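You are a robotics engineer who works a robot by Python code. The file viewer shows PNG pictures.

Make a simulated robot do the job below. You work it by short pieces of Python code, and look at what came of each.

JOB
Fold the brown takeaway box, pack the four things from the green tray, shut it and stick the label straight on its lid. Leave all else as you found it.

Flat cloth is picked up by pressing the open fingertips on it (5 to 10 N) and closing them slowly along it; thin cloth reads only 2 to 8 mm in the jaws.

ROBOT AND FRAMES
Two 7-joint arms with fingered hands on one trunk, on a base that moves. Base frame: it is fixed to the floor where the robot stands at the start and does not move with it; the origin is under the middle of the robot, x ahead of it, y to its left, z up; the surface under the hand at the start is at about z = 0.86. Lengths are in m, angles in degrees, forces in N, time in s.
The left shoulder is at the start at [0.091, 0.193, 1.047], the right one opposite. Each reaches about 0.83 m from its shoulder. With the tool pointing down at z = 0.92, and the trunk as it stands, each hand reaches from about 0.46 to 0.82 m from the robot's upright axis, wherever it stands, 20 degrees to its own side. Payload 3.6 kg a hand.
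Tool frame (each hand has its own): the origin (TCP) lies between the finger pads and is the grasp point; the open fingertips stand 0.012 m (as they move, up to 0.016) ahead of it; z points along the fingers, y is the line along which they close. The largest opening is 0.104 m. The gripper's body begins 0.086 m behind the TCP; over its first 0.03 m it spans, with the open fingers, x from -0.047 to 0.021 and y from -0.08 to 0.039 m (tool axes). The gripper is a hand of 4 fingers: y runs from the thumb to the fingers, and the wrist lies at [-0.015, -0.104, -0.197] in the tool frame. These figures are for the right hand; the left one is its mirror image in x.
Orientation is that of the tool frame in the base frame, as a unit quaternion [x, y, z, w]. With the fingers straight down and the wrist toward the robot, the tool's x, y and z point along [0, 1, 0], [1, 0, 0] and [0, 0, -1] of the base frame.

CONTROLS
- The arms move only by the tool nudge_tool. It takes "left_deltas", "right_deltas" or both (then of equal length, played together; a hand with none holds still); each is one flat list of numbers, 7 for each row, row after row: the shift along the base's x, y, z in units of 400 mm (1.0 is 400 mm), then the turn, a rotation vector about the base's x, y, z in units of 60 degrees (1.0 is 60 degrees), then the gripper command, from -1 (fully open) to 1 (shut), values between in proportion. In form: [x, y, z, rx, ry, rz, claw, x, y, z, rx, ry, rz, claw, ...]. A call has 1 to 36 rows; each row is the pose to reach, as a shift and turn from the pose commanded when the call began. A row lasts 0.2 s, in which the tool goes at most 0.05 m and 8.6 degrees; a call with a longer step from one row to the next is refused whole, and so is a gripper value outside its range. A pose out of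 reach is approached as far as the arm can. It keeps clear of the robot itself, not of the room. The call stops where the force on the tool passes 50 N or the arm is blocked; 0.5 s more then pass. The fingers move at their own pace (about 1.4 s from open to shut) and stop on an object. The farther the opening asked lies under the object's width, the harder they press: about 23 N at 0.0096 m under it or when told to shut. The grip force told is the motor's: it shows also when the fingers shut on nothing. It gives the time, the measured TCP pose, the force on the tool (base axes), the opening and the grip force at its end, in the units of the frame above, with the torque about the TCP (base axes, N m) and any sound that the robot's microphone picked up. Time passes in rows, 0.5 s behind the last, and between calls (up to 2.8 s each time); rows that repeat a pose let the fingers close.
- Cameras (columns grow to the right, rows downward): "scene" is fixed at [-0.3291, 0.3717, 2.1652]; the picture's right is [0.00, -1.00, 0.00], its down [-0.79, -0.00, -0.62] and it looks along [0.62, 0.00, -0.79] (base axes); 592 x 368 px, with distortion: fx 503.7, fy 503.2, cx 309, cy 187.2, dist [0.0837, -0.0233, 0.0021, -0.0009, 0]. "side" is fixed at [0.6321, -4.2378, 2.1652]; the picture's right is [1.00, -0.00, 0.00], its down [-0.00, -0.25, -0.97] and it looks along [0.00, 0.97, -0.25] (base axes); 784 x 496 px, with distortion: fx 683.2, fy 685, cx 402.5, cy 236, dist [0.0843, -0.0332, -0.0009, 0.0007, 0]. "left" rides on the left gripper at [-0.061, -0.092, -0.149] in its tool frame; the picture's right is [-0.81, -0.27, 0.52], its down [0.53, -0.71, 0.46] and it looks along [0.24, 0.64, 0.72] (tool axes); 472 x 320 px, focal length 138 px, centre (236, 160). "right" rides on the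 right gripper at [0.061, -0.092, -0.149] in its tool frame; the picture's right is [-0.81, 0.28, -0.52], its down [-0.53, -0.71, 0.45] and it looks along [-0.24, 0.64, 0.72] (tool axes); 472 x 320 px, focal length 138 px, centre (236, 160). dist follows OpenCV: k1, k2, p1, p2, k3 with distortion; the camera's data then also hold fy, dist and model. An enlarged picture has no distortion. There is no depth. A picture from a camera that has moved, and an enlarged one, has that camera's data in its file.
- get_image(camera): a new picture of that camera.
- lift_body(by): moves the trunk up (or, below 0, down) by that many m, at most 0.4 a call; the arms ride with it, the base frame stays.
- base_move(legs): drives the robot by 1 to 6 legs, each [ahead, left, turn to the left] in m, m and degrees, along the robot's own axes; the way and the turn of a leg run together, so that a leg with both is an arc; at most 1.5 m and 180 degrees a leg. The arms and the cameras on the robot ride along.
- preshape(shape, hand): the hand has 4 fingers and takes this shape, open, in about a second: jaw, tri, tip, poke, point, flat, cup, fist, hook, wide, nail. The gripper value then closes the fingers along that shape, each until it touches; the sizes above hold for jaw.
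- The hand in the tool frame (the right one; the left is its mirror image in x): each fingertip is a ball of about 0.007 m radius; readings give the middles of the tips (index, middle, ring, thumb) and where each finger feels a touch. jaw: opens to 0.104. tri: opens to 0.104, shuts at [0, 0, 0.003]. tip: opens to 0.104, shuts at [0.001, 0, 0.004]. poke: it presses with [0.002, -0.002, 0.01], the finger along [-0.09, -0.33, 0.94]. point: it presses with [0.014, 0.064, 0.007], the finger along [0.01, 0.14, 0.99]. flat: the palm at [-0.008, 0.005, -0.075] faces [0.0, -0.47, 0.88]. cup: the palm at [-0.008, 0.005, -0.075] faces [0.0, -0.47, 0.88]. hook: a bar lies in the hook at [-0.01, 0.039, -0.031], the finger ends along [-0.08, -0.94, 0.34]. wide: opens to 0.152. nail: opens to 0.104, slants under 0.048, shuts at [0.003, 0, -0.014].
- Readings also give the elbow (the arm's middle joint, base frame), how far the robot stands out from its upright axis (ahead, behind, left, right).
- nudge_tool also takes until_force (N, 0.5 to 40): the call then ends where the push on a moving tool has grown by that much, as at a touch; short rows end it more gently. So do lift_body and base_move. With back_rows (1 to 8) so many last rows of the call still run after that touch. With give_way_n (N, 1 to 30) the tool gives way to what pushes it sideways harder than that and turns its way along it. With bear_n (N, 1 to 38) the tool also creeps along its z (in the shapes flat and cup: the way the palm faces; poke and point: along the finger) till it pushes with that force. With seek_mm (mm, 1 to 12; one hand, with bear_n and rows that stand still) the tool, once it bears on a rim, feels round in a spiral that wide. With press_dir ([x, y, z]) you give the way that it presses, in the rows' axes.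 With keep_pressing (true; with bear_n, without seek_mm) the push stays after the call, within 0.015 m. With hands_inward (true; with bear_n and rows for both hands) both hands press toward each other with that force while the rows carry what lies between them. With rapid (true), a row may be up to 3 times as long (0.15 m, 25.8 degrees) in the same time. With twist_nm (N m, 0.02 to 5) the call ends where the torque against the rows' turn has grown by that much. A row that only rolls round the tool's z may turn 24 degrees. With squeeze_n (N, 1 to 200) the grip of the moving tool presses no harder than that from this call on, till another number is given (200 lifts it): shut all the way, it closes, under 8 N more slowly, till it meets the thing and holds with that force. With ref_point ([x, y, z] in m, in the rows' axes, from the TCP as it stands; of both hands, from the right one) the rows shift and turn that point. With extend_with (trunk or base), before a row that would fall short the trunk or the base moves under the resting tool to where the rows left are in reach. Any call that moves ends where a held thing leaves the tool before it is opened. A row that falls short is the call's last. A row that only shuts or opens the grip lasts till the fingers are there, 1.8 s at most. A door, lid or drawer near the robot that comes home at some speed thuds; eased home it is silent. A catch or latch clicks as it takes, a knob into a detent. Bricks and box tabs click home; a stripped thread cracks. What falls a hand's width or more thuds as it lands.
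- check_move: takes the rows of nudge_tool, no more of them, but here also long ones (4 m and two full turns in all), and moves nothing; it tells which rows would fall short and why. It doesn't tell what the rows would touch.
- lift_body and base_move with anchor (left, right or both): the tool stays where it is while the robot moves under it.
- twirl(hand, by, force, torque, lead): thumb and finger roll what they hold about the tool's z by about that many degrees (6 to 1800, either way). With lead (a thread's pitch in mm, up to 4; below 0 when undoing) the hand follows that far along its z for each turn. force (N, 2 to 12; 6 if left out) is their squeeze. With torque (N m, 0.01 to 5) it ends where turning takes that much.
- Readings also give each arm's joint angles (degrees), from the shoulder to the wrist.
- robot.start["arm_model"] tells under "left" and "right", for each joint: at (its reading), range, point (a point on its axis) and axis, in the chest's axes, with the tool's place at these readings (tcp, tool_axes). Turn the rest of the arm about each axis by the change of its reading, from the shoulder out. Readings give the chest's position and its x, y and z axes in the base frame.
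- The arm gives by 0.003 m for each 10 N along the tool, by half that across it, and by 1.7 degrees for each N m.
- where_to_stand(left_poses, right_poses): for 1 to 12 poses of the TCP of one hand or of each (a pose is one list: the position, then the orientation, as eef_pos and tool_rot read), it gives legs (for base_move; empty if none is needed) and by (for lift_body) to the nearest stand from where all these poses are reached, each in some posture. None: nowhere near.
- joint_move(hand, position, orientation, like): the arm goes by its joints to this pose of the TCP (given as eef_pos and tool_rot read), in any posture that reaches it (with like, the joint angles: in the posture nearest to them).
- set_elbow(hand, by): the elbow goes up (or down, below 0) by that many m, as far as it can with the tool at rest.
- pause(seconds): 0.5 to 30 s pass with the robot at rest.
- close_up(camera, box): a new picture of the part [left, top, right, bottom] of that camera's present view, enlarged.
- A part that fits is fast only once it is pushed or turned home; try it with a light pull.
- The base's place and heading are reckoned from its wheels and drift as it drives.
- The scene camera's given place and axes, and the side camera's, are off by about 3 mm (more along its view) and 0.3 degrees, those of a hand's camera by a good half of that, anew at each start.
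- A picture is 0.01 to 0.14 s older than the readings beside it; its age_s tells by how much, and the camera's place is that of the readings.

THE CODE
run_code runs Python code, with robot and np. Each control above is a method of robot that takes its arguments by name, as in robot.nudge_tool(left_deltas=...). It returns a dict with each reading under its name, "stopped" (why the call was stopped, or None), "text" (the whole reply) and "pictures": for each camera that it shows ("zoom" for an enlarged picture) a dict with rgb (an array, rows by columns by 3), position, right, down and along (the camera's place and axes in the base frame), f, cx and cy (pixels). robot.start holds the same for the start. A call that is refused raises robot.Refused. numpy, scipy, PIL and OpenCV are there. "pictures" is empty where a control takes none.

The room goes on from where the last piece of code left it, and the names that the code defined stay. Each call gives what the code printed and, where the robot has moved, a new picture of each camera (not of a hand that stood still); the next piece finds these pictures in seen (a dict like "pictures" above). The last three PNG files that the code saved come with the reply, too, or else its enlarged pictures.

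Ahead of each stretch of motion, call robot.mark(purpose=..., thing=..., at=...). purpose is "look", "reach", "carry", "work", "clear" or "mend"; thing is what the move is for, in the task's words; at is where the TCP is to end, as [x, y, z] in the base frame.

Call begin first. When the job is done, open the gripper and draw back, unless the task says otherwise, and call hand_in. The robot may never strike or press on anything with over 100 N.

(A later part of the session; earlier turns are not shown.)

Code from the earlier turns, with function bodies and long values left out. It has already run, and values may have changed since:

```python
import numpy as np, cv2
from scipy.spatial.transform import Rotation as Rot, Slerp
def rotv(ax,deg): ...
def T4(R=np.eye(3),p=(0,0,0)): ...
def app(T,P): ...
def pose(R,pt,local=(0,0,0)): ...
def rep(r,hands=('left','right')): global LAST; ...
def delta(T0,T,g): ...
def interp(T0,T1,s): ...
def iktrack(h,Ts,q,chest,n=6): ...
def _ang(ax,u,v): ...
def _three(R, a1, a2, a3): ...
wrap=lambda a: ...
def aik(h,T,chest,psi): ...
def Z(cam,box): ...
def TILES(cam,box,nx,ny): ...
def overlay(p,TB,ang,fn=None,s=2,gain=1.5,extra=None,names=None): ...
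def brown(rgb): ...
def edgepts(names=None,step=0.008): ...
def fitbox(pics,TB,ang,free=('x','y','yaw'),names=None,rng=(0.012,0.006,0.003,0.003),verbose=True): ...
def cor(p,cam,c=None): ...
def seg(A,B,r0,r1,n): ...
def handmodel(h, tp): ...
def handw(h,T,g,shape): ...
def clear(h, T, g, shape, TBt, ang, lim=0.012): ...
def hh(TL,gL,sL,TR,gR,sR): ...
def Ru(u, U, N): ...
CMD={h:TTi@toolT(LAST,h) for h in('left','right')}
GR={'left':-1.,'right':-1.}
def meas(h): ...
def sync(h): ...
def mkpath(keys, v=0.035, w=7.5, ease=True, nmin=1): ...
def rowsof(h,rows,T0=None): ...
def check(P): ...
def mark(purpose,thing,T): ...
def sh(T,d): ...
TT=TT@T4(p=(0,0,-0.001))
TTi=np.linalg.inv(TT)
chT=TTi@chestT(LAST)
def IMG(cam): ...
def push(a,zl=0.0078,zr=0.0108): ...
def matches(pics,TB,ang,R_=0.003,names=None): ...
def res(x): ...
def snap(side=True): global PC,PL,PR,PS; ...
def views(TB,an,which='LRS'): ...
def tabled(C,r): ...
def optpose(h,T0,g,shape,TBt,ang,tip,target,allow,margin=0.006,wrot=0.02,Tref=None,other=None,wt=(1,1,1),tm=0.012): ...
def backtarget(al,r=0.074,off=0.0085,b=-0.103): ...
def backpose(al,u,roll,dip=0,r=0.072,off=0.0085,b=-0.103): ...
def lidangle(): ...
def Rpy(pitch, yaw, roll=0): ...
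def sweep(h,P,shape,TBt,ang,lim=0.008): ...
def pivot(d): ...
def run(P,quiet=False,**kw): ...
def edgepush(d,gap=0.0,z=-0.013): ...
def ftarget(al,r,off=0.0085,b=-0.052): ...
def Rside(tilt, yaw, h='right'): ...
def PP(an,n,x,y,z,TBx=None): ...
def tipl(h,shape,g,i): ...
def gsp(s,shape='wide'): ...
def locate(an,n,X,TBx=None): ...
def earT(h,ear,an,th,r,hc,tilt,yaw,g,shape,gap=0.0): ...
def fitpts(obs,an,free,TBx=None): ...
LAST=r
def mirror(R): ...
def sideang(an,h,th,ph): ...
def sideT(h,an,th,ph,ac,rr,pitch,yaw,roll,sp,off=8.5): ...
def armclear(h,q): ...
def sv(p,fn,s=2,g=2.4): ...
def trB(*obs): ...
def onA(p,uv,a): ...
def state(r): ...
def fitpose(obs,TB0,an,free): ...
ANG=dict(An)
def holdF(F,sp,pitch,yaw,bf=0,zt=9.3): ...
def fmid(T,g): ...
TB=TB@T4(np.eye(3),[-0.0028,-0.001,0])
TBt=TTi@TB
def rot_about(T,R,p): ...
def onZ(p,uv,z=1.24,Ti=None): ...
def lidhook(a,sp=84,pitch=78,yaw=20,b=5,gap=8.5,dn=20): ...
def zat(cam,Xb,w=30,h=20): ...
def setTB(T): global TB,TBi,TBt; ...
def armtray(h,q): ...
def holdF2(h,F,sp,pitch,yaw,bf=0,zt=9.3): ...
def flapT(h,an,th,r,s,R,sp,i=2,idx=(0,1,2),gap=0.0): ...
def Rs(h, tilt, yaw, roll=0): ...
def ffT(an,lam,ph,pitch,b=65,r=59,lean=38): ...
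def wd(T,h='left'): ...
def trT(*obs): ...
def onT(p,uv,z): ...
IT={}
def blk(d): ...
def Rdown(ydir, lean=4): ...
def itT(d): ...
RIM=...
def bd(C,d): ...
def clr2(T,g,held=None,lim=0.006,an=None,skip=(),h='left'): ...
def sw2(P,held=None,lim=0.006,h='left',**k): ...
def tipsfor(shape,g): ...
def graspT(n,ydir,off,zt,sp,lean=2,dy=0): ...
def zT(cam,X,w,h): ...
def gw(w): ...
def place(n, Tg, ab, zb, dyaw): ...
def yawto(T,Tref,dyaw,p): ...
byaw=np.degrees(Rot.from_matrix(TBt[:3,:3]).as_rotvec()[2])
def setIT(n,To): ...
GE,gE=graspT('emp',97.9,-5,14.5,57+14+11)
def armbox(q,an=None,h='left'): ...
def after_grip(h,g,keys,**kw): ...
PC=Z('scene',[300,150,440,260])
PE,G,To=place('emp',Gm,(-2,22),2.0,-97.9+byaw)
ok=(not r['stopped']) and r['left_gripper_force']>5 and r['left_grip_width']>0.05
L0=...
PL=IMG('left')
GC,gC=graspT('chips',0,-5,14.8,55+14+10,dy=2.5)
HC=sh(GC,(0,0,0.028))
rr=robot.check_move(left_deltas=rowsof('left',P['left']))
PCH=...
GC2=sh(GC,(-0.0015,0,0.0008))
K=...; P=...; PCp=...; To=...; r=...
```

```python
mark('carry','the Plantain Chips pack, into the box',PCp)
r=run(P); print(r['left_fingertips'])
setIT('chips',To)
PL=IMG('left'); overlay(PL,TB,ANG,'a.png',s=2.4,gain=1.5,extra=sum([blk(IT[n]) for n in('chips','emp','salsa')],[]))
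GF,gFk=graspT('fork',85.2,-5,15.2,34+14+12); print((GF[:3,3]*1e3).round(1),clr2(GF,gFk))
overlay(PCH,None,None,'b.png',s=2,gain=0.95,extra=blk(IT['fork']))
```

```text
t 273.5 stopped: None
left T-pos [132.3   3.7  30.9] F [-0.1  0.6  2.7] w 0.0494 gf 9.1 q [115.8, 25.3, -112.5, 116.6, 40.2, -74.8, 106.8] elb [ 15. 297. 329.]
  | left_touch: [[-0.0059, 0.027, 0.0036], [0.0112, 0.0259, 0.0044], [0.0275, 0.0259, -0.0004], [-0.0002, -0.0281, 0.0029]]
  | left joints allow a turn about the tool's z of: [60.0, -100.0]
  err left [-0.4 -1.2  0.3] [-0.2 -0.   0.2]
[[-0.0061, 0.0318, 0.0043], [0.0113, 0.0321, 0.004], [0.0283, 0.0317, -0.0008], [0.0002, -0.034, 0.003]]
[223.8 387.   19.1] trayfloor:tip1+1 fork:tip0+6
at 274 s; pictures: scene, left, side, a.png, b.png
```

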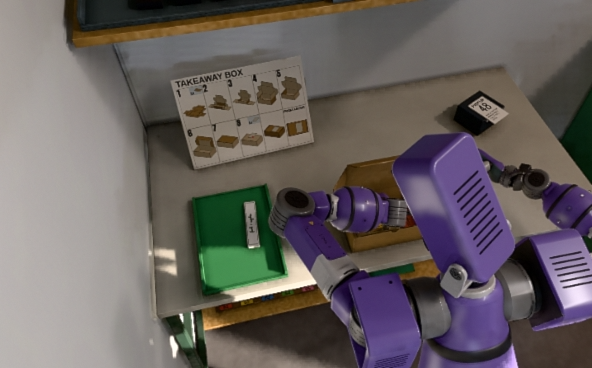

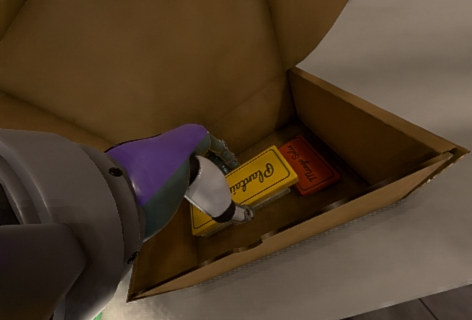

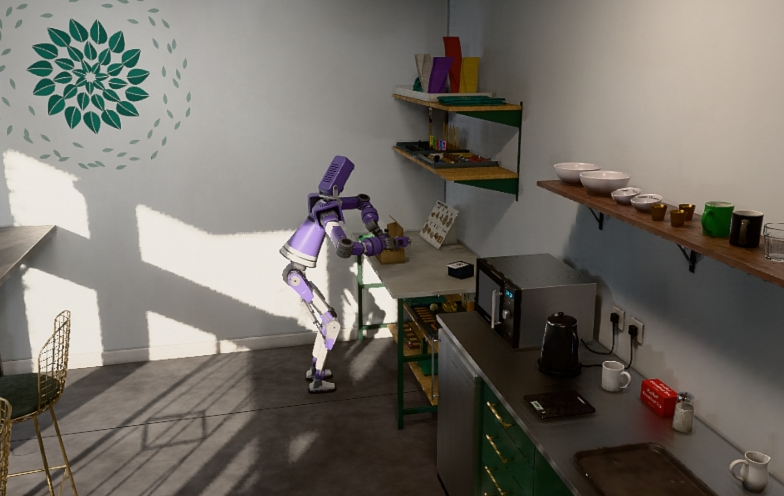

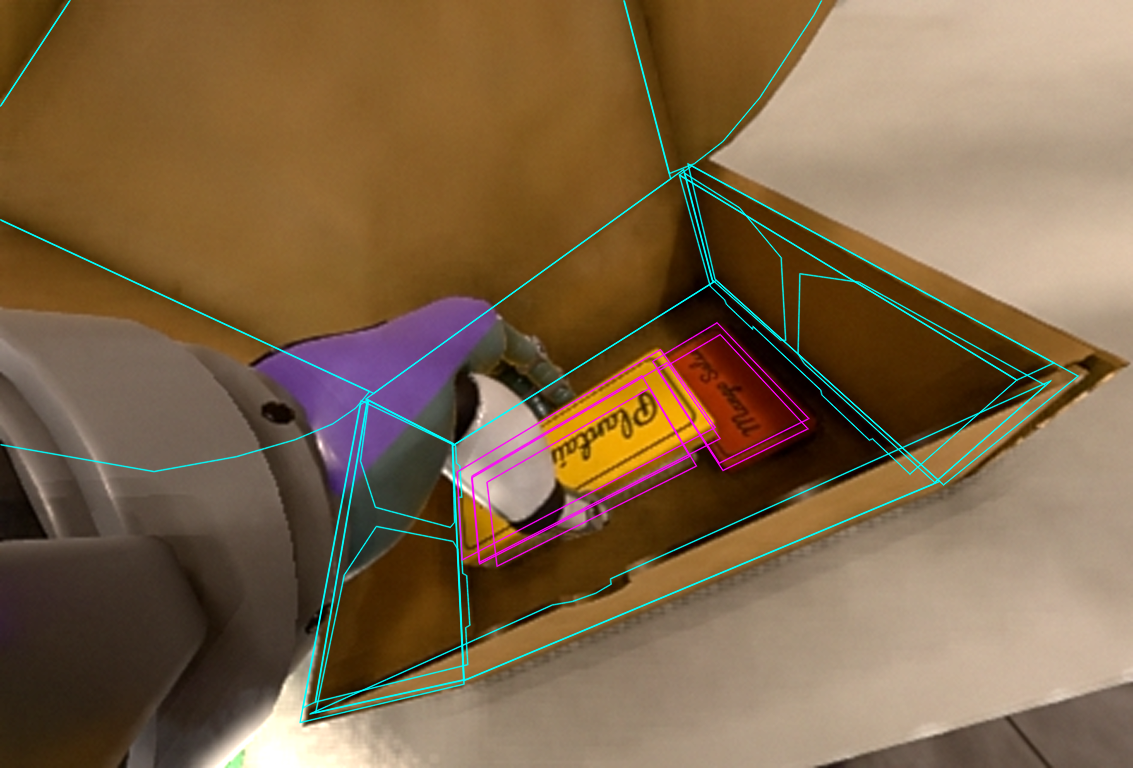

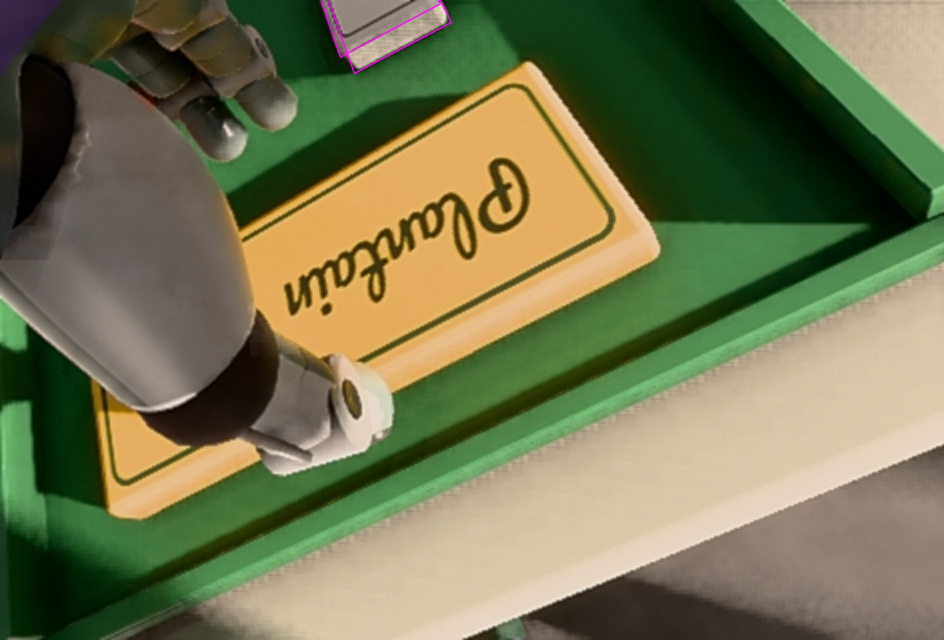

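```python
IT['fork']['c']=IT['fork']['c']+[0,-0.7]
GF,gFk=graspT('fork',85.2,-5,13.4,34+14+12,lean=5); HF=sh(GF,(0,0,0.035))
L0=CMD['left']; gO=gsp(53+14+10,'jaw')
K=[(sh(L0,(0,0,0.025)),gO),(yawto(0,L0,5,(120,18,106)),gO),(yawto(0,L0,28,(88,100,122)),gFk),(yawto(0,L0,52,(92,205,118)),gFk),(yawto(0,L0,78,(185,335,92)),gFk),(HF,gFk),(sh(GF,(0,0,0.01)),gFk),(GF,gFk)]
P=after_grip('left',gO,K,v=[0.02,0.04,0.045,0.045,0.045,0.03,0.02,0.007],w=8)
sw2(P,None,0.010)
rr=robot.check_move(left_deltas=rowsof('left',P['left']))
if 'every row' in rr['text']:
    mark('reach','the fork and napkin pack',GF)
    r=run(P); print((app(meas('left'),np.array(r['left_fingertips']))*1e3).round(1))
    p=zT('left',(220,387,12),240,160); overlay(p,None,None,'a.png',s=2.4,gain=1.2,extra=blk(IT['fork']))
```

```text
row 0 chips:tht+2 emp:tht+5
  row 1 chips:tht+3
  row 18 fork:tip1+7 trayfloor:tip1+9
  row 19 trayfloor:tip1+1 fork:tip2+6
  row 20 trayfloor:tip1+0 fork:tip2+6
  n 21 min wd 290
t 278.8 stopped: None
left T-pos [223.8 387.   19.4] F [0.  0.1 4.2] w 0.0445 gf 0.0 q [114.1, 48.6, -112.7, 82.2, 57.3, -84.8, 130.0] elb [-52. 405. 325.]
  | left_touch: [-, [0.0151, 0.0275, 0.0122], -, [0.007, -0.0326, 0.0127]]
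  | left joints allow a turn about the tool's z of: [90.0, -60.0]
  err left [0.2 0.7 1.6] [ 0.2 -0.2 -0.1]
[[232.9 415.9  16.9]
 [215.6 417.7  15.1]
 [198.5 419.   17.8]
 [221.8 357.1  15.9]]
at 279 s; pictures: scene, left, side, a.png
```

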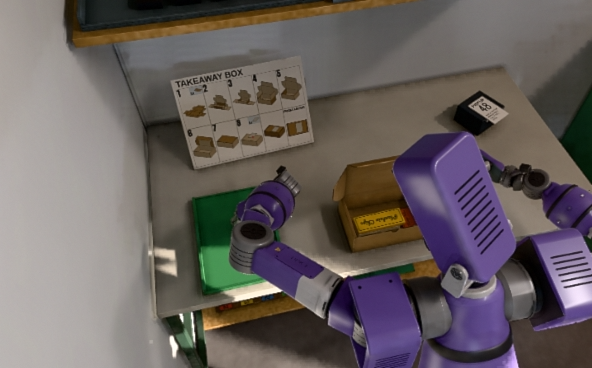

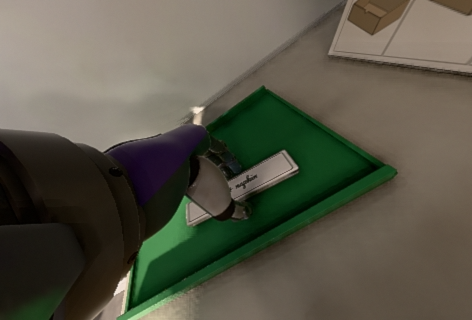

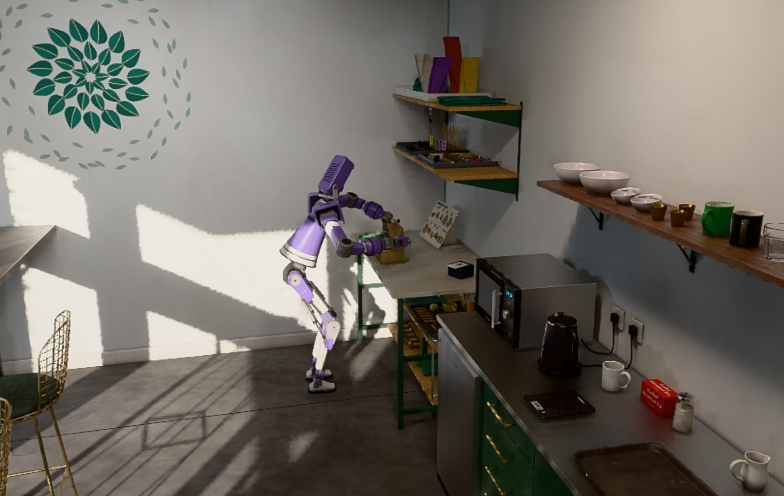

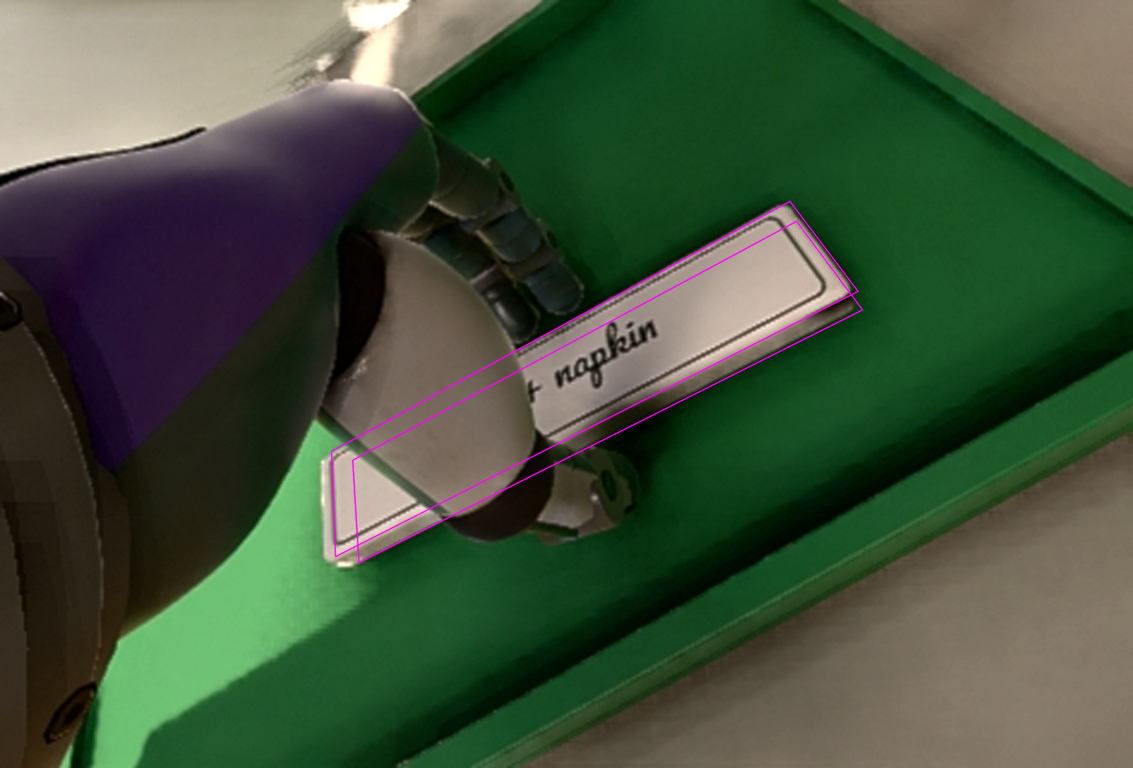

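```python
GF2=sh(GF,(0,0,0.0005))
r=run({'left':[(GF2,1.0)]*2},squeeze_n=9); print(r['left_fingertips'])
Gm=T4(GF[:3,:3],meas('left')[:3,3]); tp=app(meas('left'),np.array(r['left_fingertips']))*1e3; print(tp.round(1))
IT['fork']['c']=np.array([218.,IT['fork']['c'][1]]); IT['fork']['z0']=6.5
PF,G,To=place('fork',Gm,(-2,10),31.5,-85.2+byaw); gI=gsp(48,'jaw')
K=[sh(GF,(0,0,0.03)),yawto(0,GF,-14,(165,335,88)),yawto(0,GF,-48,(76,205,116)),yawto(0,GF,-70,(92,80,122)),sh(PF,(-0.005,0.004,0.058)),sh(PF,(0,0,0.016)),PF]
P=mkpath({'left':K},v=[0.012,0.04,0.045,0.04,0.03,0.022,0.008],w=7.5)
sw2({'left':[(T,gI) for T,g in P['left']]},('fork',G),0.012); check(P)
p=zT('left',(220,387,12),240,160); overlay(p,None,None,'a.png',s=2.4,gain=1.2,extra=blk(IT['fork']))
```

```text
t 279.7 stopped: None
left T-pos [224.7 386.6  17.8] F [0.1 1.3 3.3] w 0.0296 gf 4.1 q [114.1, 48.6, -112.5, 82.1, 57.3, -84.7, 129.9] elb [-54. 406. 325.]
  | left_touch: [[-0.006, 0.0156, 0.0035], [0.014, 0.0175, 0.01], [0.0274, 0.0143, 0.0015], [0.002, -0.0211, 0.0045]]
  | left joints allow a turn about the tool's z of: [90.0, -70.0]
  err left [ 1.1  0.3 -0.5] [ 0.  -0.4 -0.1]
[[-0.006, 0.0213, 0.0041], [0.0112, 0.0203, 0.0047], [0.0283, 0.0201, 0.0015], [-0.0005, -0.0254, 0.0032]]
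[[232.9 407.4  14.7]
 [215.8 407.8  12.5]
 [198.5 409.   14.1]
 [223.4 361.3  14.1]]
  row 0 trayfloor:tip1+4
  row 18 chips:tip1+10
  row 19 chips:tip1+2
  row 20 chips:tip1+0
  n 21 min wd 256
21 rows: ['every row is in reach']
at 280 s; pictures: scene, left, side, a.png
```

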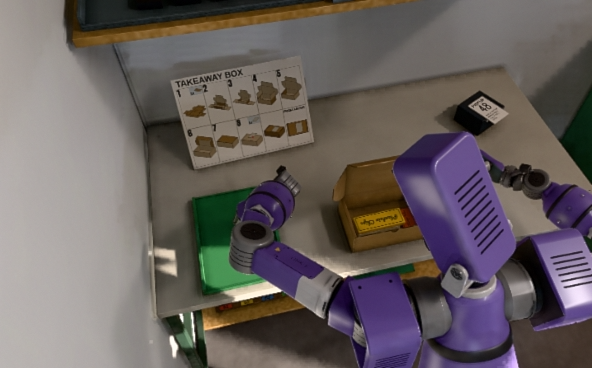

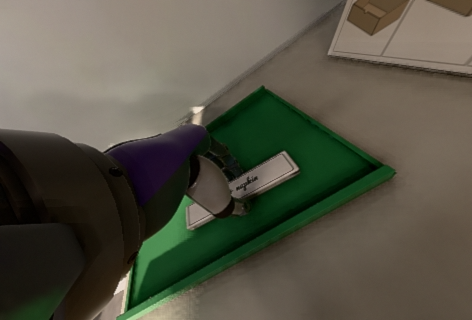

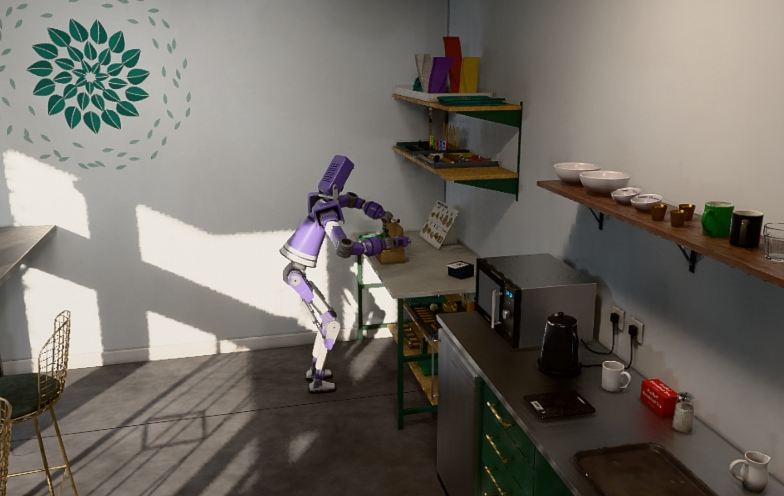

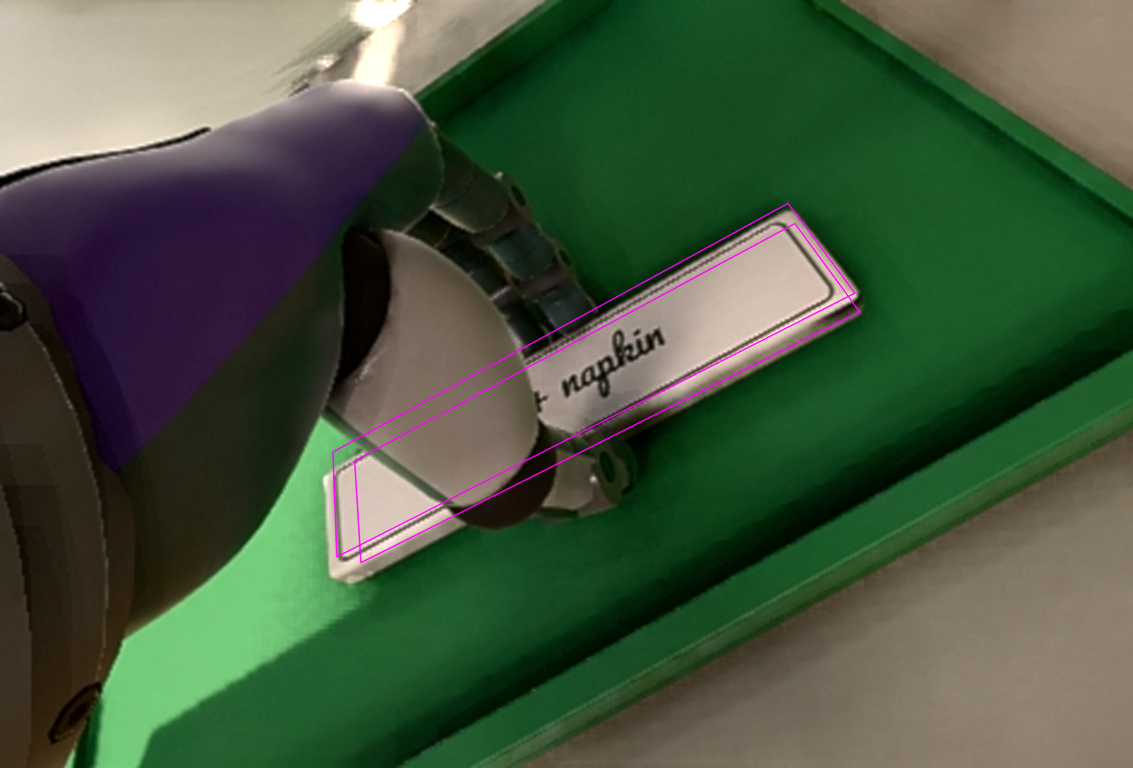

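```python
K[-1]=sh(PF,(0.002,0,0.0008)); K[-2]=sh(K[-1],(0,0,0.016))
P=mkpath({'left':K},v=[0.012,0.04,0.045,0.04,0.03,0.022,0.008],w=7.5)
mark('carry','the fork and napkin pack, into the box',K[-1])
r=run(P); print(r['left_fingertips'])
setIT('fork',To)
snap(); T2,a2=fitbox([PL,PR,PS,PC],TB,ANG,free=('x','y','yaw','F','B','lid','lL','lR','lF'),rng=(0.006,0.004,0.003))
print((TTi@T2)[:3,3]*1e3,np.degrees(Rot.from_matrix((TTi@T2)[:3,:3]).as_rotvec()),{k:round(float(v),1) for k,v in a2.items()})
overlay(PL,T2,a2,'a.png',s=2.4,gain=1.5); overlay(PR,T2,a2,'b.png',s=2.4,gain=1.5)
```

```text
t 284.3 stopped: None
left T-pos [132.8  -0.1  45.4] F [0.  0.1 3.9] w 0.0288 gf 8.9 q [116.3, 26.7, -111.2, 117.8, 40.4, -73.5, 107.6] elb [  8. 304. 330.]
  | left_touch: [[-0.0056, 0.0157, 0.0036], [0.0132, 0.0164, 0.0061], [0.0275, 0.0151, 0.0002], [0.0017, -0.0201, 0.0052]]
  | left joints allow a turn about the tool's z of: [60.0, -90.0]
  err left [-0.6  0.9  1.8] [-0.2 -0.2  0.2]
[[-0.006, 0.0213, 0.0041], [0.011, 0.0195, 0.0043], [0.0279, 0.0202, -0.0001], [0.0018, -0.0231, 0.0028]]
n 1084 med 2.03 {'x': np.float64(-0.33), 'y': np.float64(-5.74), 'yaw': np.float64(-0.12), 'F': np.float64(0.37), 'B': np.float64(4.4), 'lid': np.float64(-6.76), 'lL': np.float64(-1.18), 'lR': np.float64(-1.05), 'lF': np.float64(2.89)} {np.str_('lR'): 42, np.str_('oL'): 44, np.str_('B'): 47, np.str_('BR'): 46, np.str_('sL'): 17, np.str_('FL'): 39, np.str_('lid'): 100, np.str_('base'): 167, np.str_('lF'): 72, np.str_('lL'): 58, np.str_('sR'): 42, np.str_('F'): 119, np.str_('iL'): 40, np.str_('FR'): 31, np.str_('iR'): 93, np.str_('oR'): 110, np.str_('BL'): 17}
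[132.7305 -10.0255   1.    ] [ 0.     0.    -0.363] {'B': 92.9, 'BL': 90.0, 'BR': 90.0, 'F': 90.4, 'FL': 90.0, 'FR': 90.0, 'lid': -2.2, 'oR': 90.0, 'sR': 90.0, 'iR': 90.0, 'lL': 44.8, 'lR': 43.5, 'lF': 48.9, 'oL': 90.0, 'sL': 90.0, 'iL': 90.0}
at 284 s; pictures: scene, left, side, a.png, b.png
```

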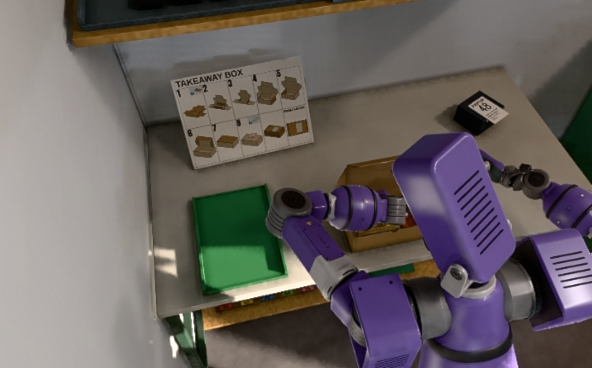

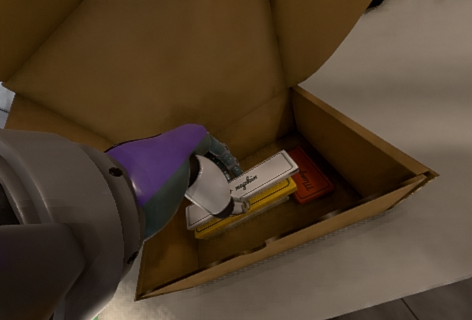

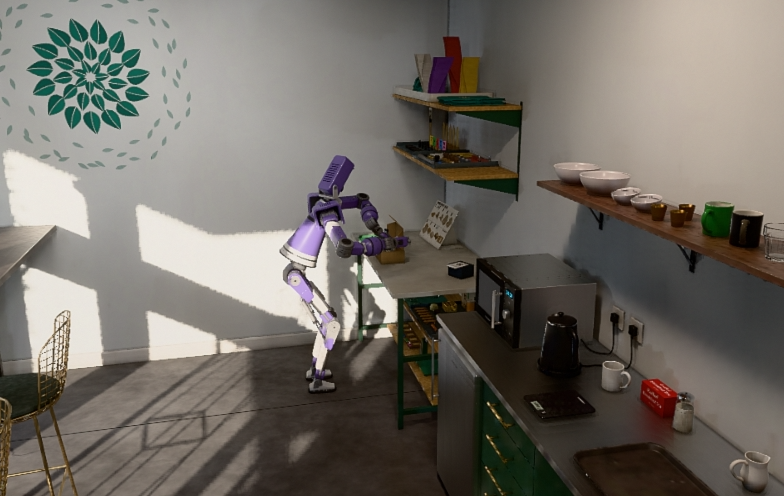

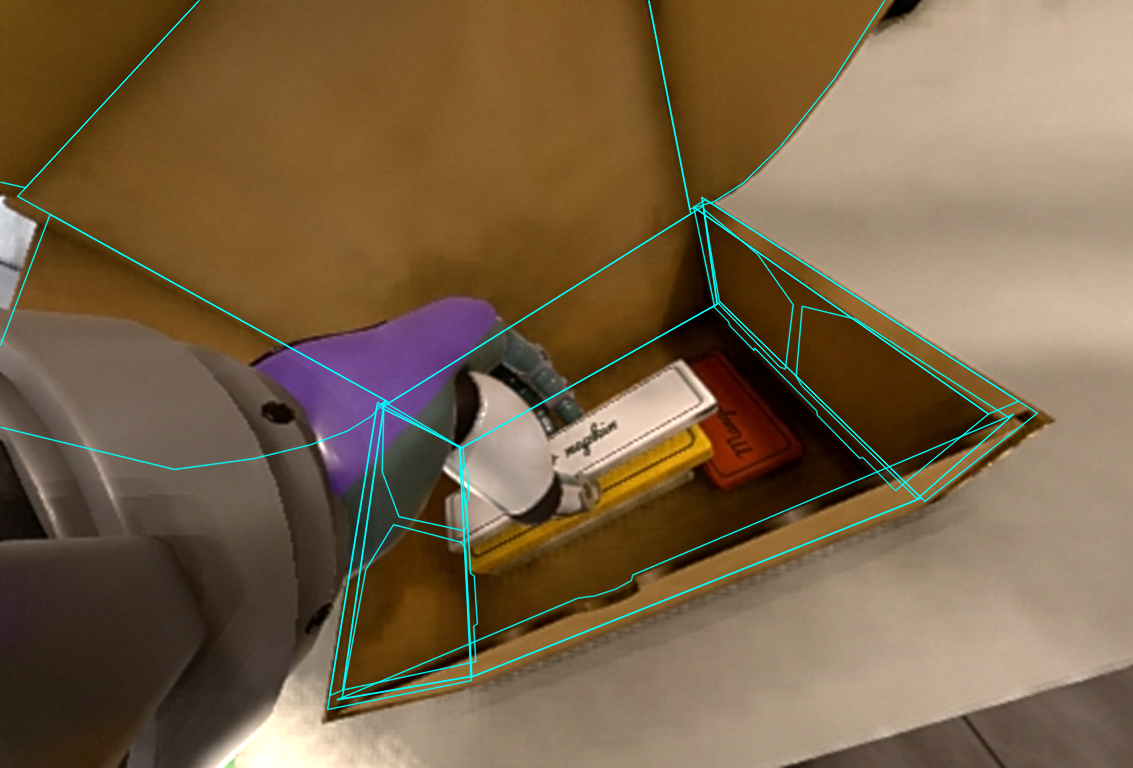

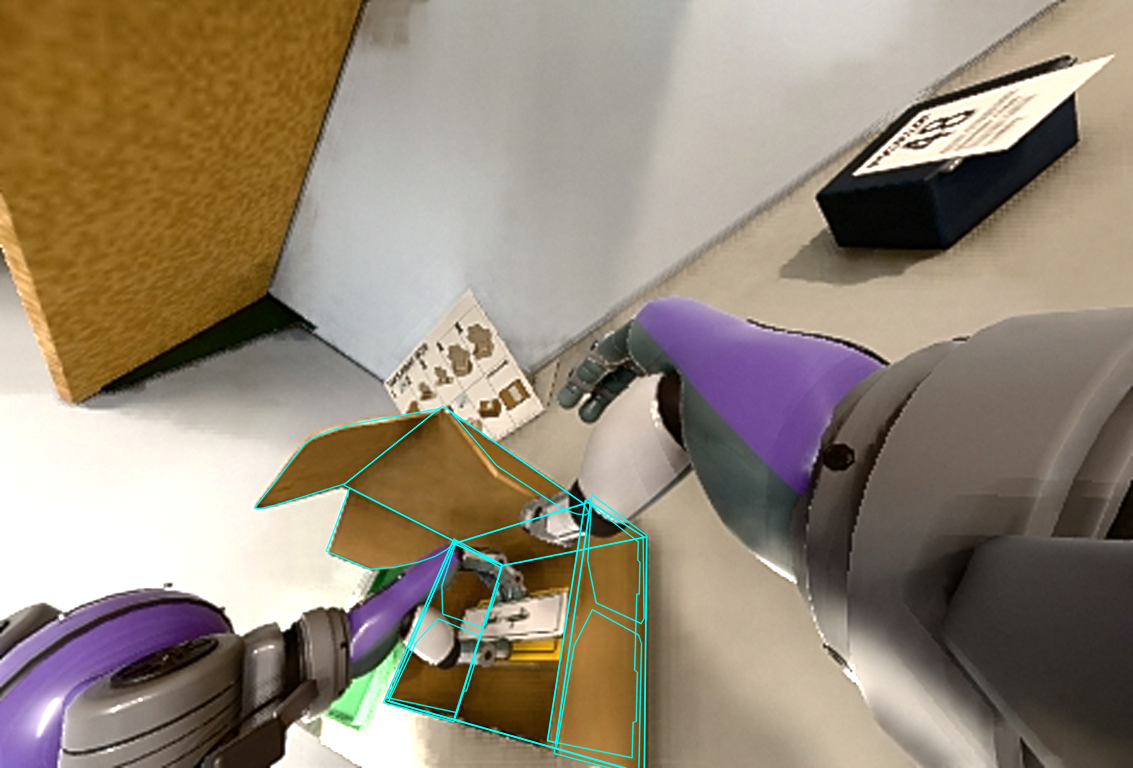

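```python
setTB(TT@T4(rotv((0,0,1),-0.3),np.array([.1328,-.007,.001]))); ANG.update(B=89,lid=3.8,F=89,lL=45.5,lR=44,lF=46)
def cornerT(h,an,lam,th,st=112,dt=40,yaw=19,tilt=8,sp=None,fgap=0.0,tgap=0.0):
    n='lL' if h=='left' else 'lR'; sg=1 if h=='left' else -1; a=dict(an,lid=lam); a[n]=th
    R=TBt[:3,:3]@rotv((0,1,0),-(lam+a['B']-90))@Rside(tilt,yaw,h); X=PP(a,n,157.9+st,sg*(110.2+dt),-8.6-tgap)
    if sp is None:
        sp=52.
        for k in range(6):
            g=gsp(sp,'jaw'); T=pose(R,X,tipl(h,'jaw',g,3)); L=locate(a,'lid',app(T,np.array([tipl(h,'jaw',g,j) for j in range(3)])))
            sp+=(L[:,2].max()+8.3+fgap)/np.cos(np.radians(yaw))
    g=gsp(sp,'jaw'); return pose(R,X,tipl(h,'jaw',g,3)),g,a,sp
def closekeys(h,an):
    l0=an['lid']; sp=cornerT(h,an,l0+1,96)[3]; K=[]
    for th,yw in [(45,12),(62,14),(80,17)]: K.append(cornerT(h,an,l0+0.5,th,yaw=yw,sp=sp+3))
    for lam,st in [(l0+1,112),(14,109),(26,106),(40,106),(54,107)]: K.append(cornerT(h,an,lam,96,st=st))
    return K
for h in('left','right'):
    K=closekeys(h,ANG); q=np.array(LAST[h+'_joint angles'],float)
    tr=iktrack(h,[k[0] for k in K],q,chT,n=10)
    for (T,g,a,sp),(q,e,pts) in zip(K,tr):
        a=dict(a,lL=a['lL' if h=='left' else 'lR'],lR=a['lL' if h=='left' else 'lR'])
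        L=locate(a,'lid',app(T,np.array([tipl(h,'jaw',g,j) for j in range(3)])))
        print(h,a['lid'],a['lL'],(T[:3,3]*1e3).round(),round(sp,1),(L-[157.9,0,0]).round()[[0,2]].tolist(),clear(h,T,g,'jaw',TBt,a,0.006),q.round(),round(e,3),armtray(h,q))
```

```text
left 4.3 45 [211. 146. 194.] 57.2 [[118.0, 155.0, -34.0], [85.0, 163.0, -32.0]] lL:tht+1 [ 64.  67. -54. 109.  11.   4. 141.] 0.0 tray 127 table 154 bmax 528
left 4.3 62 [201. 139. 194.] 57.2 [[118.0, 149.0, -25.0], [85.0, 157.0, -23.0]] lL:tht+1 [ 57.  66. -47. 113.  11.  -1. 139.] 0.0 tray 125 table 151 bmax 527
left 4.3 80 [194. 130. 194.] 57.2 [[118.0, 141.0, -17.0], [85.0, 149.0, -15.0]] lL:tht+1 [ 49.  64. -39. 117.   8.  -7. 138.] 0.0 tray 123 table 145 bmax 521
left 4.8 96 [189. 119. 193.] 54.2 [[118.0, 130.0, -11.0], [85.0, 139.0, -8.0]] lL:tht+1 [ 45.  61. -35. 120.   5. -12. 138.] 0.0 tray 119 table 140 bmax 514
left 14 96 [172. 119. 185.] 54.2 [[115.0, 130.0, -11.0], [82.0, 139.0, -8.0]] lL:tht+1 [ 31.  52. -23. 120.  -6.  -5. 134.] 0.0 tray 93 table 113 bmax 490
left 26 96 [152. 119. 172.] 54.2 [[112.0, 130.0, -11.0], [79.0, 139.0, -8.0]] lL:tht+1 [ 22.  40. -13. 116. -14.  10. 125.] 0.0 tray 67 table 79 bmax 446
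left 40 96 [132. 119. 155.] 54.2 [[112.0, 130.0, -11.0], [79.0, 139.0, -8.0]] TRAY:wrist+0 lL:tht+1 [ 18.  28.  -7. 107. -18.  30. 113.] 0.0 tray 51 table 46 bmax 395
left 54 96 [116. 119. 134.] 54.2 [[113.0, 130.0, -11.0], [80.0, 139.0, -8.0]] TABLE:wrist-40 TRAY:wrist-13 lL:tht+1 [ 20.  20.  -5.  96. -18.  51. 102.] 0.0 tray 40 table 18 bmax 357
right 4.3 45 [ 209. -161.  194.] 57.2 [[118.0, -155.0, -34.0], [85.0, -163.0, -32.0]] lR:tht+1 [ 53.  62. -39. 107. 126.  -9.  21.] 0.0 tray 646 table 143 bmax -315
right 4.3 62 [ 200. -154.  194.] 57.2 [[118.0, -149.0, -25.0], [85.0, -157.0, -23.0]] lR:tht+1 [ 56.  66. -46. 112. 125.  -2.  25.] 0.0 tray 641 table 151 bmax -308
right 4.3 80 [ 193. -144.  194.] 57.2 [[118.0, -141.0, -17.0], [85.0, -149.0, -15.0]] lR:tht+1 [ 67.  69. -61. 116. 130.   9.  22.] 0.0 tray 632 table 161 bmax -297
right 4.8 96 [ 187. -134.  193.] 54.2 [[118.0, -130.0, -11.0], [85.0, -139.0, -8.0]] lR:tht+1 [ 70.  69. -67. 119. 136.  16.  17.] 0.0 tray 621 table 162 bmax -285
right 14 96 [ 170. -134.  185.] 54.2 [[115.0, -130.0, -11.0], [82.0, -139.0, -8.0]] lR:tht+1 [ 54.  67. -54. 119. 105.  19.  34.] 0.0 tray 613 table 132 bmax -283
right 26 96 [ 151. -133.  172.] 54.2 [[112.0, -130.0, -11.0], [79.0, -139.0, -8.0]] lR:tht+1 [ 50.  64. -57. 115.  77.  31.  49.] 0.0 tray 605 table 98 bmax -282
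right 40 96 [ 131. -133.  155.] 54.2 [[112.0, -130.0, -11.0], [79.0, -139.0, -8.0]] lR:tht+1 [ 48.  60. -61. 106.  60.  47.  53.] 0.0 tray 596 table 59 bmax -278
right 54 96 [ 115. -133.  134.] 54.2 [[113.0, -130.0, -11.0], [80.0, -139.0, -8.0]] TABLE:wrist-40 lR:tht+1 [ 48.  54. -63.  95.  48.  63.  54.] 0.0 tray 586 table 17 bmax -273
at 284 s; pictures: none, as the robot has not moved
```

```python
_cT=cornerT
def cornerT(h,an,lam,th,yaw=21,**k): return _cT(h,an,lam,th,yaw=-yaw,**k)
def closekeys(h,an):
    l0=an['lid']; sp=cornerT(h,an,l0+1,96)[3]; K=[]
    for th,yw in [(45,16),(62,18),(80,20)]: K.append(cornerT(h,an,l0+0.5,th,yaw=yw,sp=sp+3))
    for lam,st,yw in [(l0+1,112,21),(14,109,21),(26,106,22),(40,106,23),(54,107,24)]: K.append(cornerT(h,an,lam,96,st=st,yaw=yw))
    return K
for h in('left','right'):
    K=closekeys(h,ANG); q=np.array(LAST[h+'_joint angles'],float)
    pre=[T4(interp(CMD['left'],K[0][0],0.5)[:3,:3],np.array([.1,.18,.15]))] if h=='left' else [CMD['right']]
    tr=iktrack(h,pre+[k[0] for k in K],q,chT,n=10)[1:]
    for (T,g,a,sp),(q,e,pts) in zip(K,tr):
        a=dict(a,lL=a['lL' if h=='left' else 'lR'],lR=a['lL' if h=='left' else 'lR'])
        L=locate(a,'lid',app(T,np.array([tipl(h,'jaw',g,j) for j in range(3)])))
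        print(h,a['lid'],a['lL'],(T[:3,3]*1e3).round(),round(sp,1),(L-[157.9,0,0]).round()[[0,2]].tolist(),clear(h,T,g,'jaw',TBt,a,0.006),q.round(),round(e,3),armtray(h,q))
```

```text
left 4.3 45 [211. 132. 195.] 56.2 [[118.0, 127.0, -31.0], [85.0, 136.0, -34.0]] lL:tht+1 [ 83.  57. -67.  81. 163. -46. -12.] 0.0 tray 125 table 157 bmax 494
left 4.3 62 [202. 123. 194.] 56.2 [[118.0, 117.0, -22.0], [85.0, 126.0, -24.0]] lL:tht+1 [ 83.  56. -68.  82. 163. -46. -12.] 0.0 tray 125 table 157 bmax 494
left 4.3 80 [195. 112. 194.] 56.2 [[118.0, 105.0, -14.0], [85.0, 113.0, -17.0]] lL:tht+1 [ 84.  56. -69.  83. 163. -47. -12.] 0.0 tray 126 table 158 bmax 492
left 4.8 96 [190. 101. 193.] 53.2 [[118.0, 94.0, -8.0], [85.0, 102.0, -11.0]] lid:tip0+0 lL:tht+1 lid:tip1+1 lid:tip2+3 [ 84.  55. -69.  85. 163. -46. -13.] 0.0 tray 125 table 157 bmax 490
left 14 96 [173. 101. 185.] 53.2 [[115.0, 94.0, -8.0], [82.0, 102.0, -11.0]] lid:tip0+0 lL:tht+1 lid:tip1+1 lid:tip2+3 [ 78.  57. -63.  89. 163. -44. -23.] 0.0 tray 112 table 144 bmax 495
left 26 96 [154. 100. 172.] 53.6 [[112.0, 93.0, -8.0], [79.0, 101.0, -12.0]] lid:tip0+0 lL:tht+1 lid:tip1+1 lid:tip2+4 [ 69.  57. -56.  91. 163. -45. -37.] 0.0 tray 94 table 126 bmax 497
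left 40 96 [133. 100. 156.] 54.0 [[112.0, 92.0, -8.0], [79.0, 100.0, -12.0]] lid:tip0+0 lL:tht+1 lid:tip1+1 lid:tip2+4 [ 61.  56. -49.  93. 163. -47. -54.] 0.0 tray 75 table 106 bmax 496
left 54 96 [117.  99. 135.] 54.4 [[113.0, 91.0, -8.0], [80.0, 99.0, -12.0]] lid:tip0+0 lL:tht+1 lid:tip1+1 lid:tip2+4 [ 55.  55. -44.  93. 163. -51. -70.] 0.0 tray 58 table 86 bmax 492
right 4.3 45 [ 210. -147.  195.] 56.2 [[118.0, -127.0, -31.0], [85.0, -136.0, -34.0]] lR:tht+1 [ 65.  46. -33.  79. 133. -56.   5.] 0.0 tray 648 table 130 bmax -319
right 4.3 62 [ 201. -138.  194.] 56.2 [[118.0, -117.0, -22.0], [85.0, -126.0, -24.0]] lR:tht+1 [ 65.  46. -33.  81. 133. -57.   5.] 0.0 tray 643 table 130 bmax -314
right 4.3 80 [ 194. -126.  194.] 56.2 [[118.0, -105.0, -14.0], [85.0, -113.0, -17.0]] lR:tht+1 [ 65.  45. -34.  82. 133. -57.   6.] 0.0 tray 636 table 129 bmax -307
right 4.8 96 [ 189. -115.  193.] 53.2 [[118.0, -94.0, -8.0], [85.0, -102.0, -11.0]] lid:tip0+0 lR:tht+1 lid:tip1+1 lid:tip2+3 [ 65.  45. -35.  83. 133. -57.   6.] 0.0 tray 629 table 128 bmax -300
right 14 96 [ 172. -115.  185.] 53.2 [[115.0, -94.0, -8.0], [82.0, -102.0, -11.0]] lid:tip0+0 lR:tht+1 lid:tip1+1 lid:tip2+3 [ 60.  45. -31.  87. 133. -55.  -4.] 0.0 tray 627 table 115 bmax -301
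right 26 96 [ 152. -114.  172.] 53.6 [[112.0, -93.0, -8.0], [79.0, -101.0, -12.0]] lid:tip0+0 lR:tht+1 lid:tip1+1 lid:tip2+4 [ 53.  44. -26.  90. 134. -56. -18.] 0.0 tray 622 table 98 bmax -299
right 40 96 [ 132. -114.  156.] 54.0 [[112.0, -92.0, -8.0], [79.0, -100.0, -12.0]] lid:tip0+0 lR:tht+1 lid:tip1+1 lid:tip2+4 [ 47.  42. -20.  92. 135. -59. -34.] 0.0 tray 616 table 78 bmax -296
right 54 96 [ 116. -113.  135.] 54.4 [[113.0, -91.0, -8.0], [80.0, -99.0, -12.0]] lid:tip0+0 lR:tht+1 lid:tip1+1 lid:tip2+4 [ 42.  39. -16.  92. 134. -63. -50.] 0.0 tray 608 table 60 bmax -291
at 284 s; pictures: none, as the robot has not moved
```

```python
PRE={h:cornerT(h,ANG,4.3,45,yaw=16,sp=56,tgap=9)[:2] for h in('left','right')}
L0=CMD['left']; gO=gsp(32+14+12,'jaw'); TL,gp=PRE['left']; TR=PRE['right'][0]
KLp=[(sh(L0,(0,0,0.022)),gO),(pose(interp(L0,TL,0.08)[:3,:3],(0.118,0.02,0.108)),gO),(pose(interp(L0,TL,0.4)[:3,:3],(0.088,0.115,0.135)),gp),(pose(interp(L0,TL,0.75)[:3,:3],(0.125,0.2,0.175)),gp),(sh(TL,(-0.012,0.04,0)),gp),(TL,gp)]
R0=CMD['right']; gR=GR['right']
KRp=[(R0,gR),(R0,gR),(R0,gR),(pose(interp(R0,TR,0.35)[:3,:3],(0.182,-0.206,0.187)),gp),(sh(TR,(-0.006,-0.03,0)),gp),(TR,gp)]
g0=GR['left']; GR['left']=gO; P=mkpath({'left':KLp,'right':KRp},v=[0.02,0.04,0.045,0.045,0.035,0.02],w=8); GR['left']=g0
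P={'left':[(L0,gO)]+P['left'],'right':[(R0,gR)]+P['right']}
sw2(P,None,0.010); sw2(P,None,0.010,h='right')
full={h:P[h][1::1]+[(k[0],k[1]) for k in closekeys(h,ANG)] for h in P}
check(full)
```

```text
row 0 chips:tht+2 fork:tht+3
  row 1 fork:tht+4 chips:tip1+8
  row 7 lL:prox+7
  row 8 lL:prox+5
  row 17 lL:tht+9
  n 18 min wd 285
  row 17 lR:tht+8
  n 18 min wd 393
25 rows: ['every row is in reach']
at 284 s; pictures: scene, side
```

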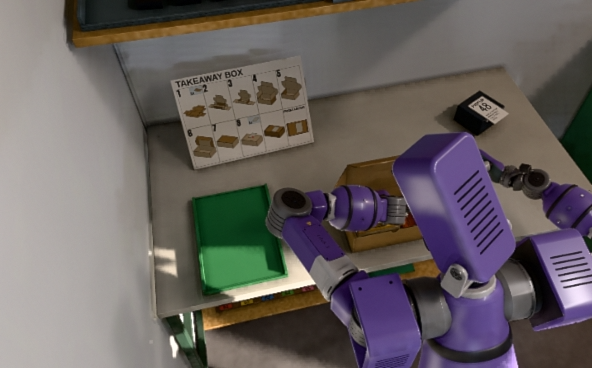

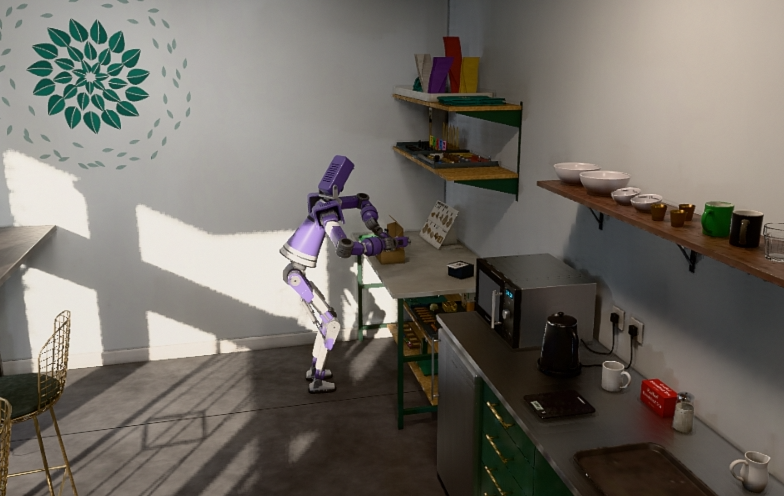

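```python
KLp[2]=(pose(interp(L0,TL,0.36)[:3,:3],(0.078,0.112,0.132)),gp); KLp[3]=(pose(interp(L0,TL,0.72)[:3,:3],(0.115,0.205,0.172)),gp)
g0=GR['left']; GR['left']=gO; P=mkpath({'left':KLp,'right':KRp},v=[0.02,0.04,0.045,0.045,0.035,0.02],w=8); GR['left']=g0
P={'left':[(L0,gO)]+P['left'],'right':[(R0,gR)]+P['right']}
sw2(P,None,0.010)
rr=robot.check_move(**{h+'_deltas':rowsof(h,P[h]) for h in P}); print(rr['text'][:60])
if 'every row' in rr['text']:
    mark('reach',"the lid's side flaps",TL)
    r=run(P,squeeze_n=200)
    snap(); PC2=Z('scene',[310,150,430,260]); pb=Z('side',[372,215,408,268])
    T2,a2=fitbox([PL,PR,PS,PC2,pb],TB,ANG,free=('x','y','yaw','B','lid','lL','lR','lF'),rng=(0.006,0.004,0.003))
    print((TTi@T2)[:3,3]*1e3,np.degrees(Rot.from_matrix((TTi@T2)[:3,:3]).as_rotvec()),{k:round(float(v),1) for k,v in a2.items()})
    views(T2,a2,'LR'); overlay(PC2,T2,a2,'c.png',s=2)
```

```text
row 0 chips:tht+2 fork:tht+3
  row 1 fork:tht+4 chips:tip1+8
  row 17 lL:tht+9
  n 18 min wd 274
every row is in reach
left fingertips at the last pose, as n
t 289.8 stopped: None
left T-pos [216.5 138.7 193.7] F [-0.8 -0.1 -0.1] w 0.0415 gf 0.0 q [76.6, 53.8, -55.0, 78.9, 153.4, -49.3, -6.0] elb [-112.  428.  226.]
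right T-pos [ 217.1 -152.4  194.1] F [ 0.2  0.4 -0.4] w 0.0392 gf 0.0 q [66.4, 44.5, -31.9, 76.5, 132.2, -58.5, 5.1] elb [-115. -408.  180.]
  | left joints allow a turn about the tool's z of: [60.0, -120.0]
  | right joints allow a turn about the tool's z of: [120.0, -60.0]
  err left [-1.1  0.  -1.2] [-0.1  0.1  0. ]
  err right [ 1.   1.1 -0.8] [ 0.  -0.1  0.1]
n 1366 med 1.73 {'x': np.float64(0.29), 'y': np.float64(2.51), 'yaw': np.float64(0.08), 'B': np.float64(1.7), 'lid': np.float64(-2.83), 'lL': np.float64(0.99), 'lR': np.float64(0.7), 'lF': np.float64(-1.35)} {np.str_('lR'): 74, np.str_('oL'): 91, np.str_('B'): 109, np.str_('BR'): 71, np.str_('sL'): 31, np.str_('FL'): 21, np.str_('lid'): 158, np.str_('base'): 173, np.str_('lF'): 86, np.str_('lL'): 107, np.str_('sR'): 25, np.str_('F'): 102, np.str_('iL'): 56, np.str_('FR'): 27, np.str_('iR'): 65, np.str_('oR'): 127, np.str_('BL'): 43}
[133.1031  -4.4961   1.    ] [ 0.      0.     -0.2162] {'B': 90.7, 'BL': 90.0, 'BR': 90.0, 'F': 89.0, 'FL': 90.0, 'FR': 90.0, 'lid': 1.0, 'oR': 90.0, 'sR': 90.0, 'iR': 90.0, 'lL': 46.5, 'lR': 44.7, 'lF': 44.6, 'oL': 90.0, 'sL': 90.0, 'iL': 90.0}
at 290 s; pictures: scene, right, left, side, a.png, b.png, c.png
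```

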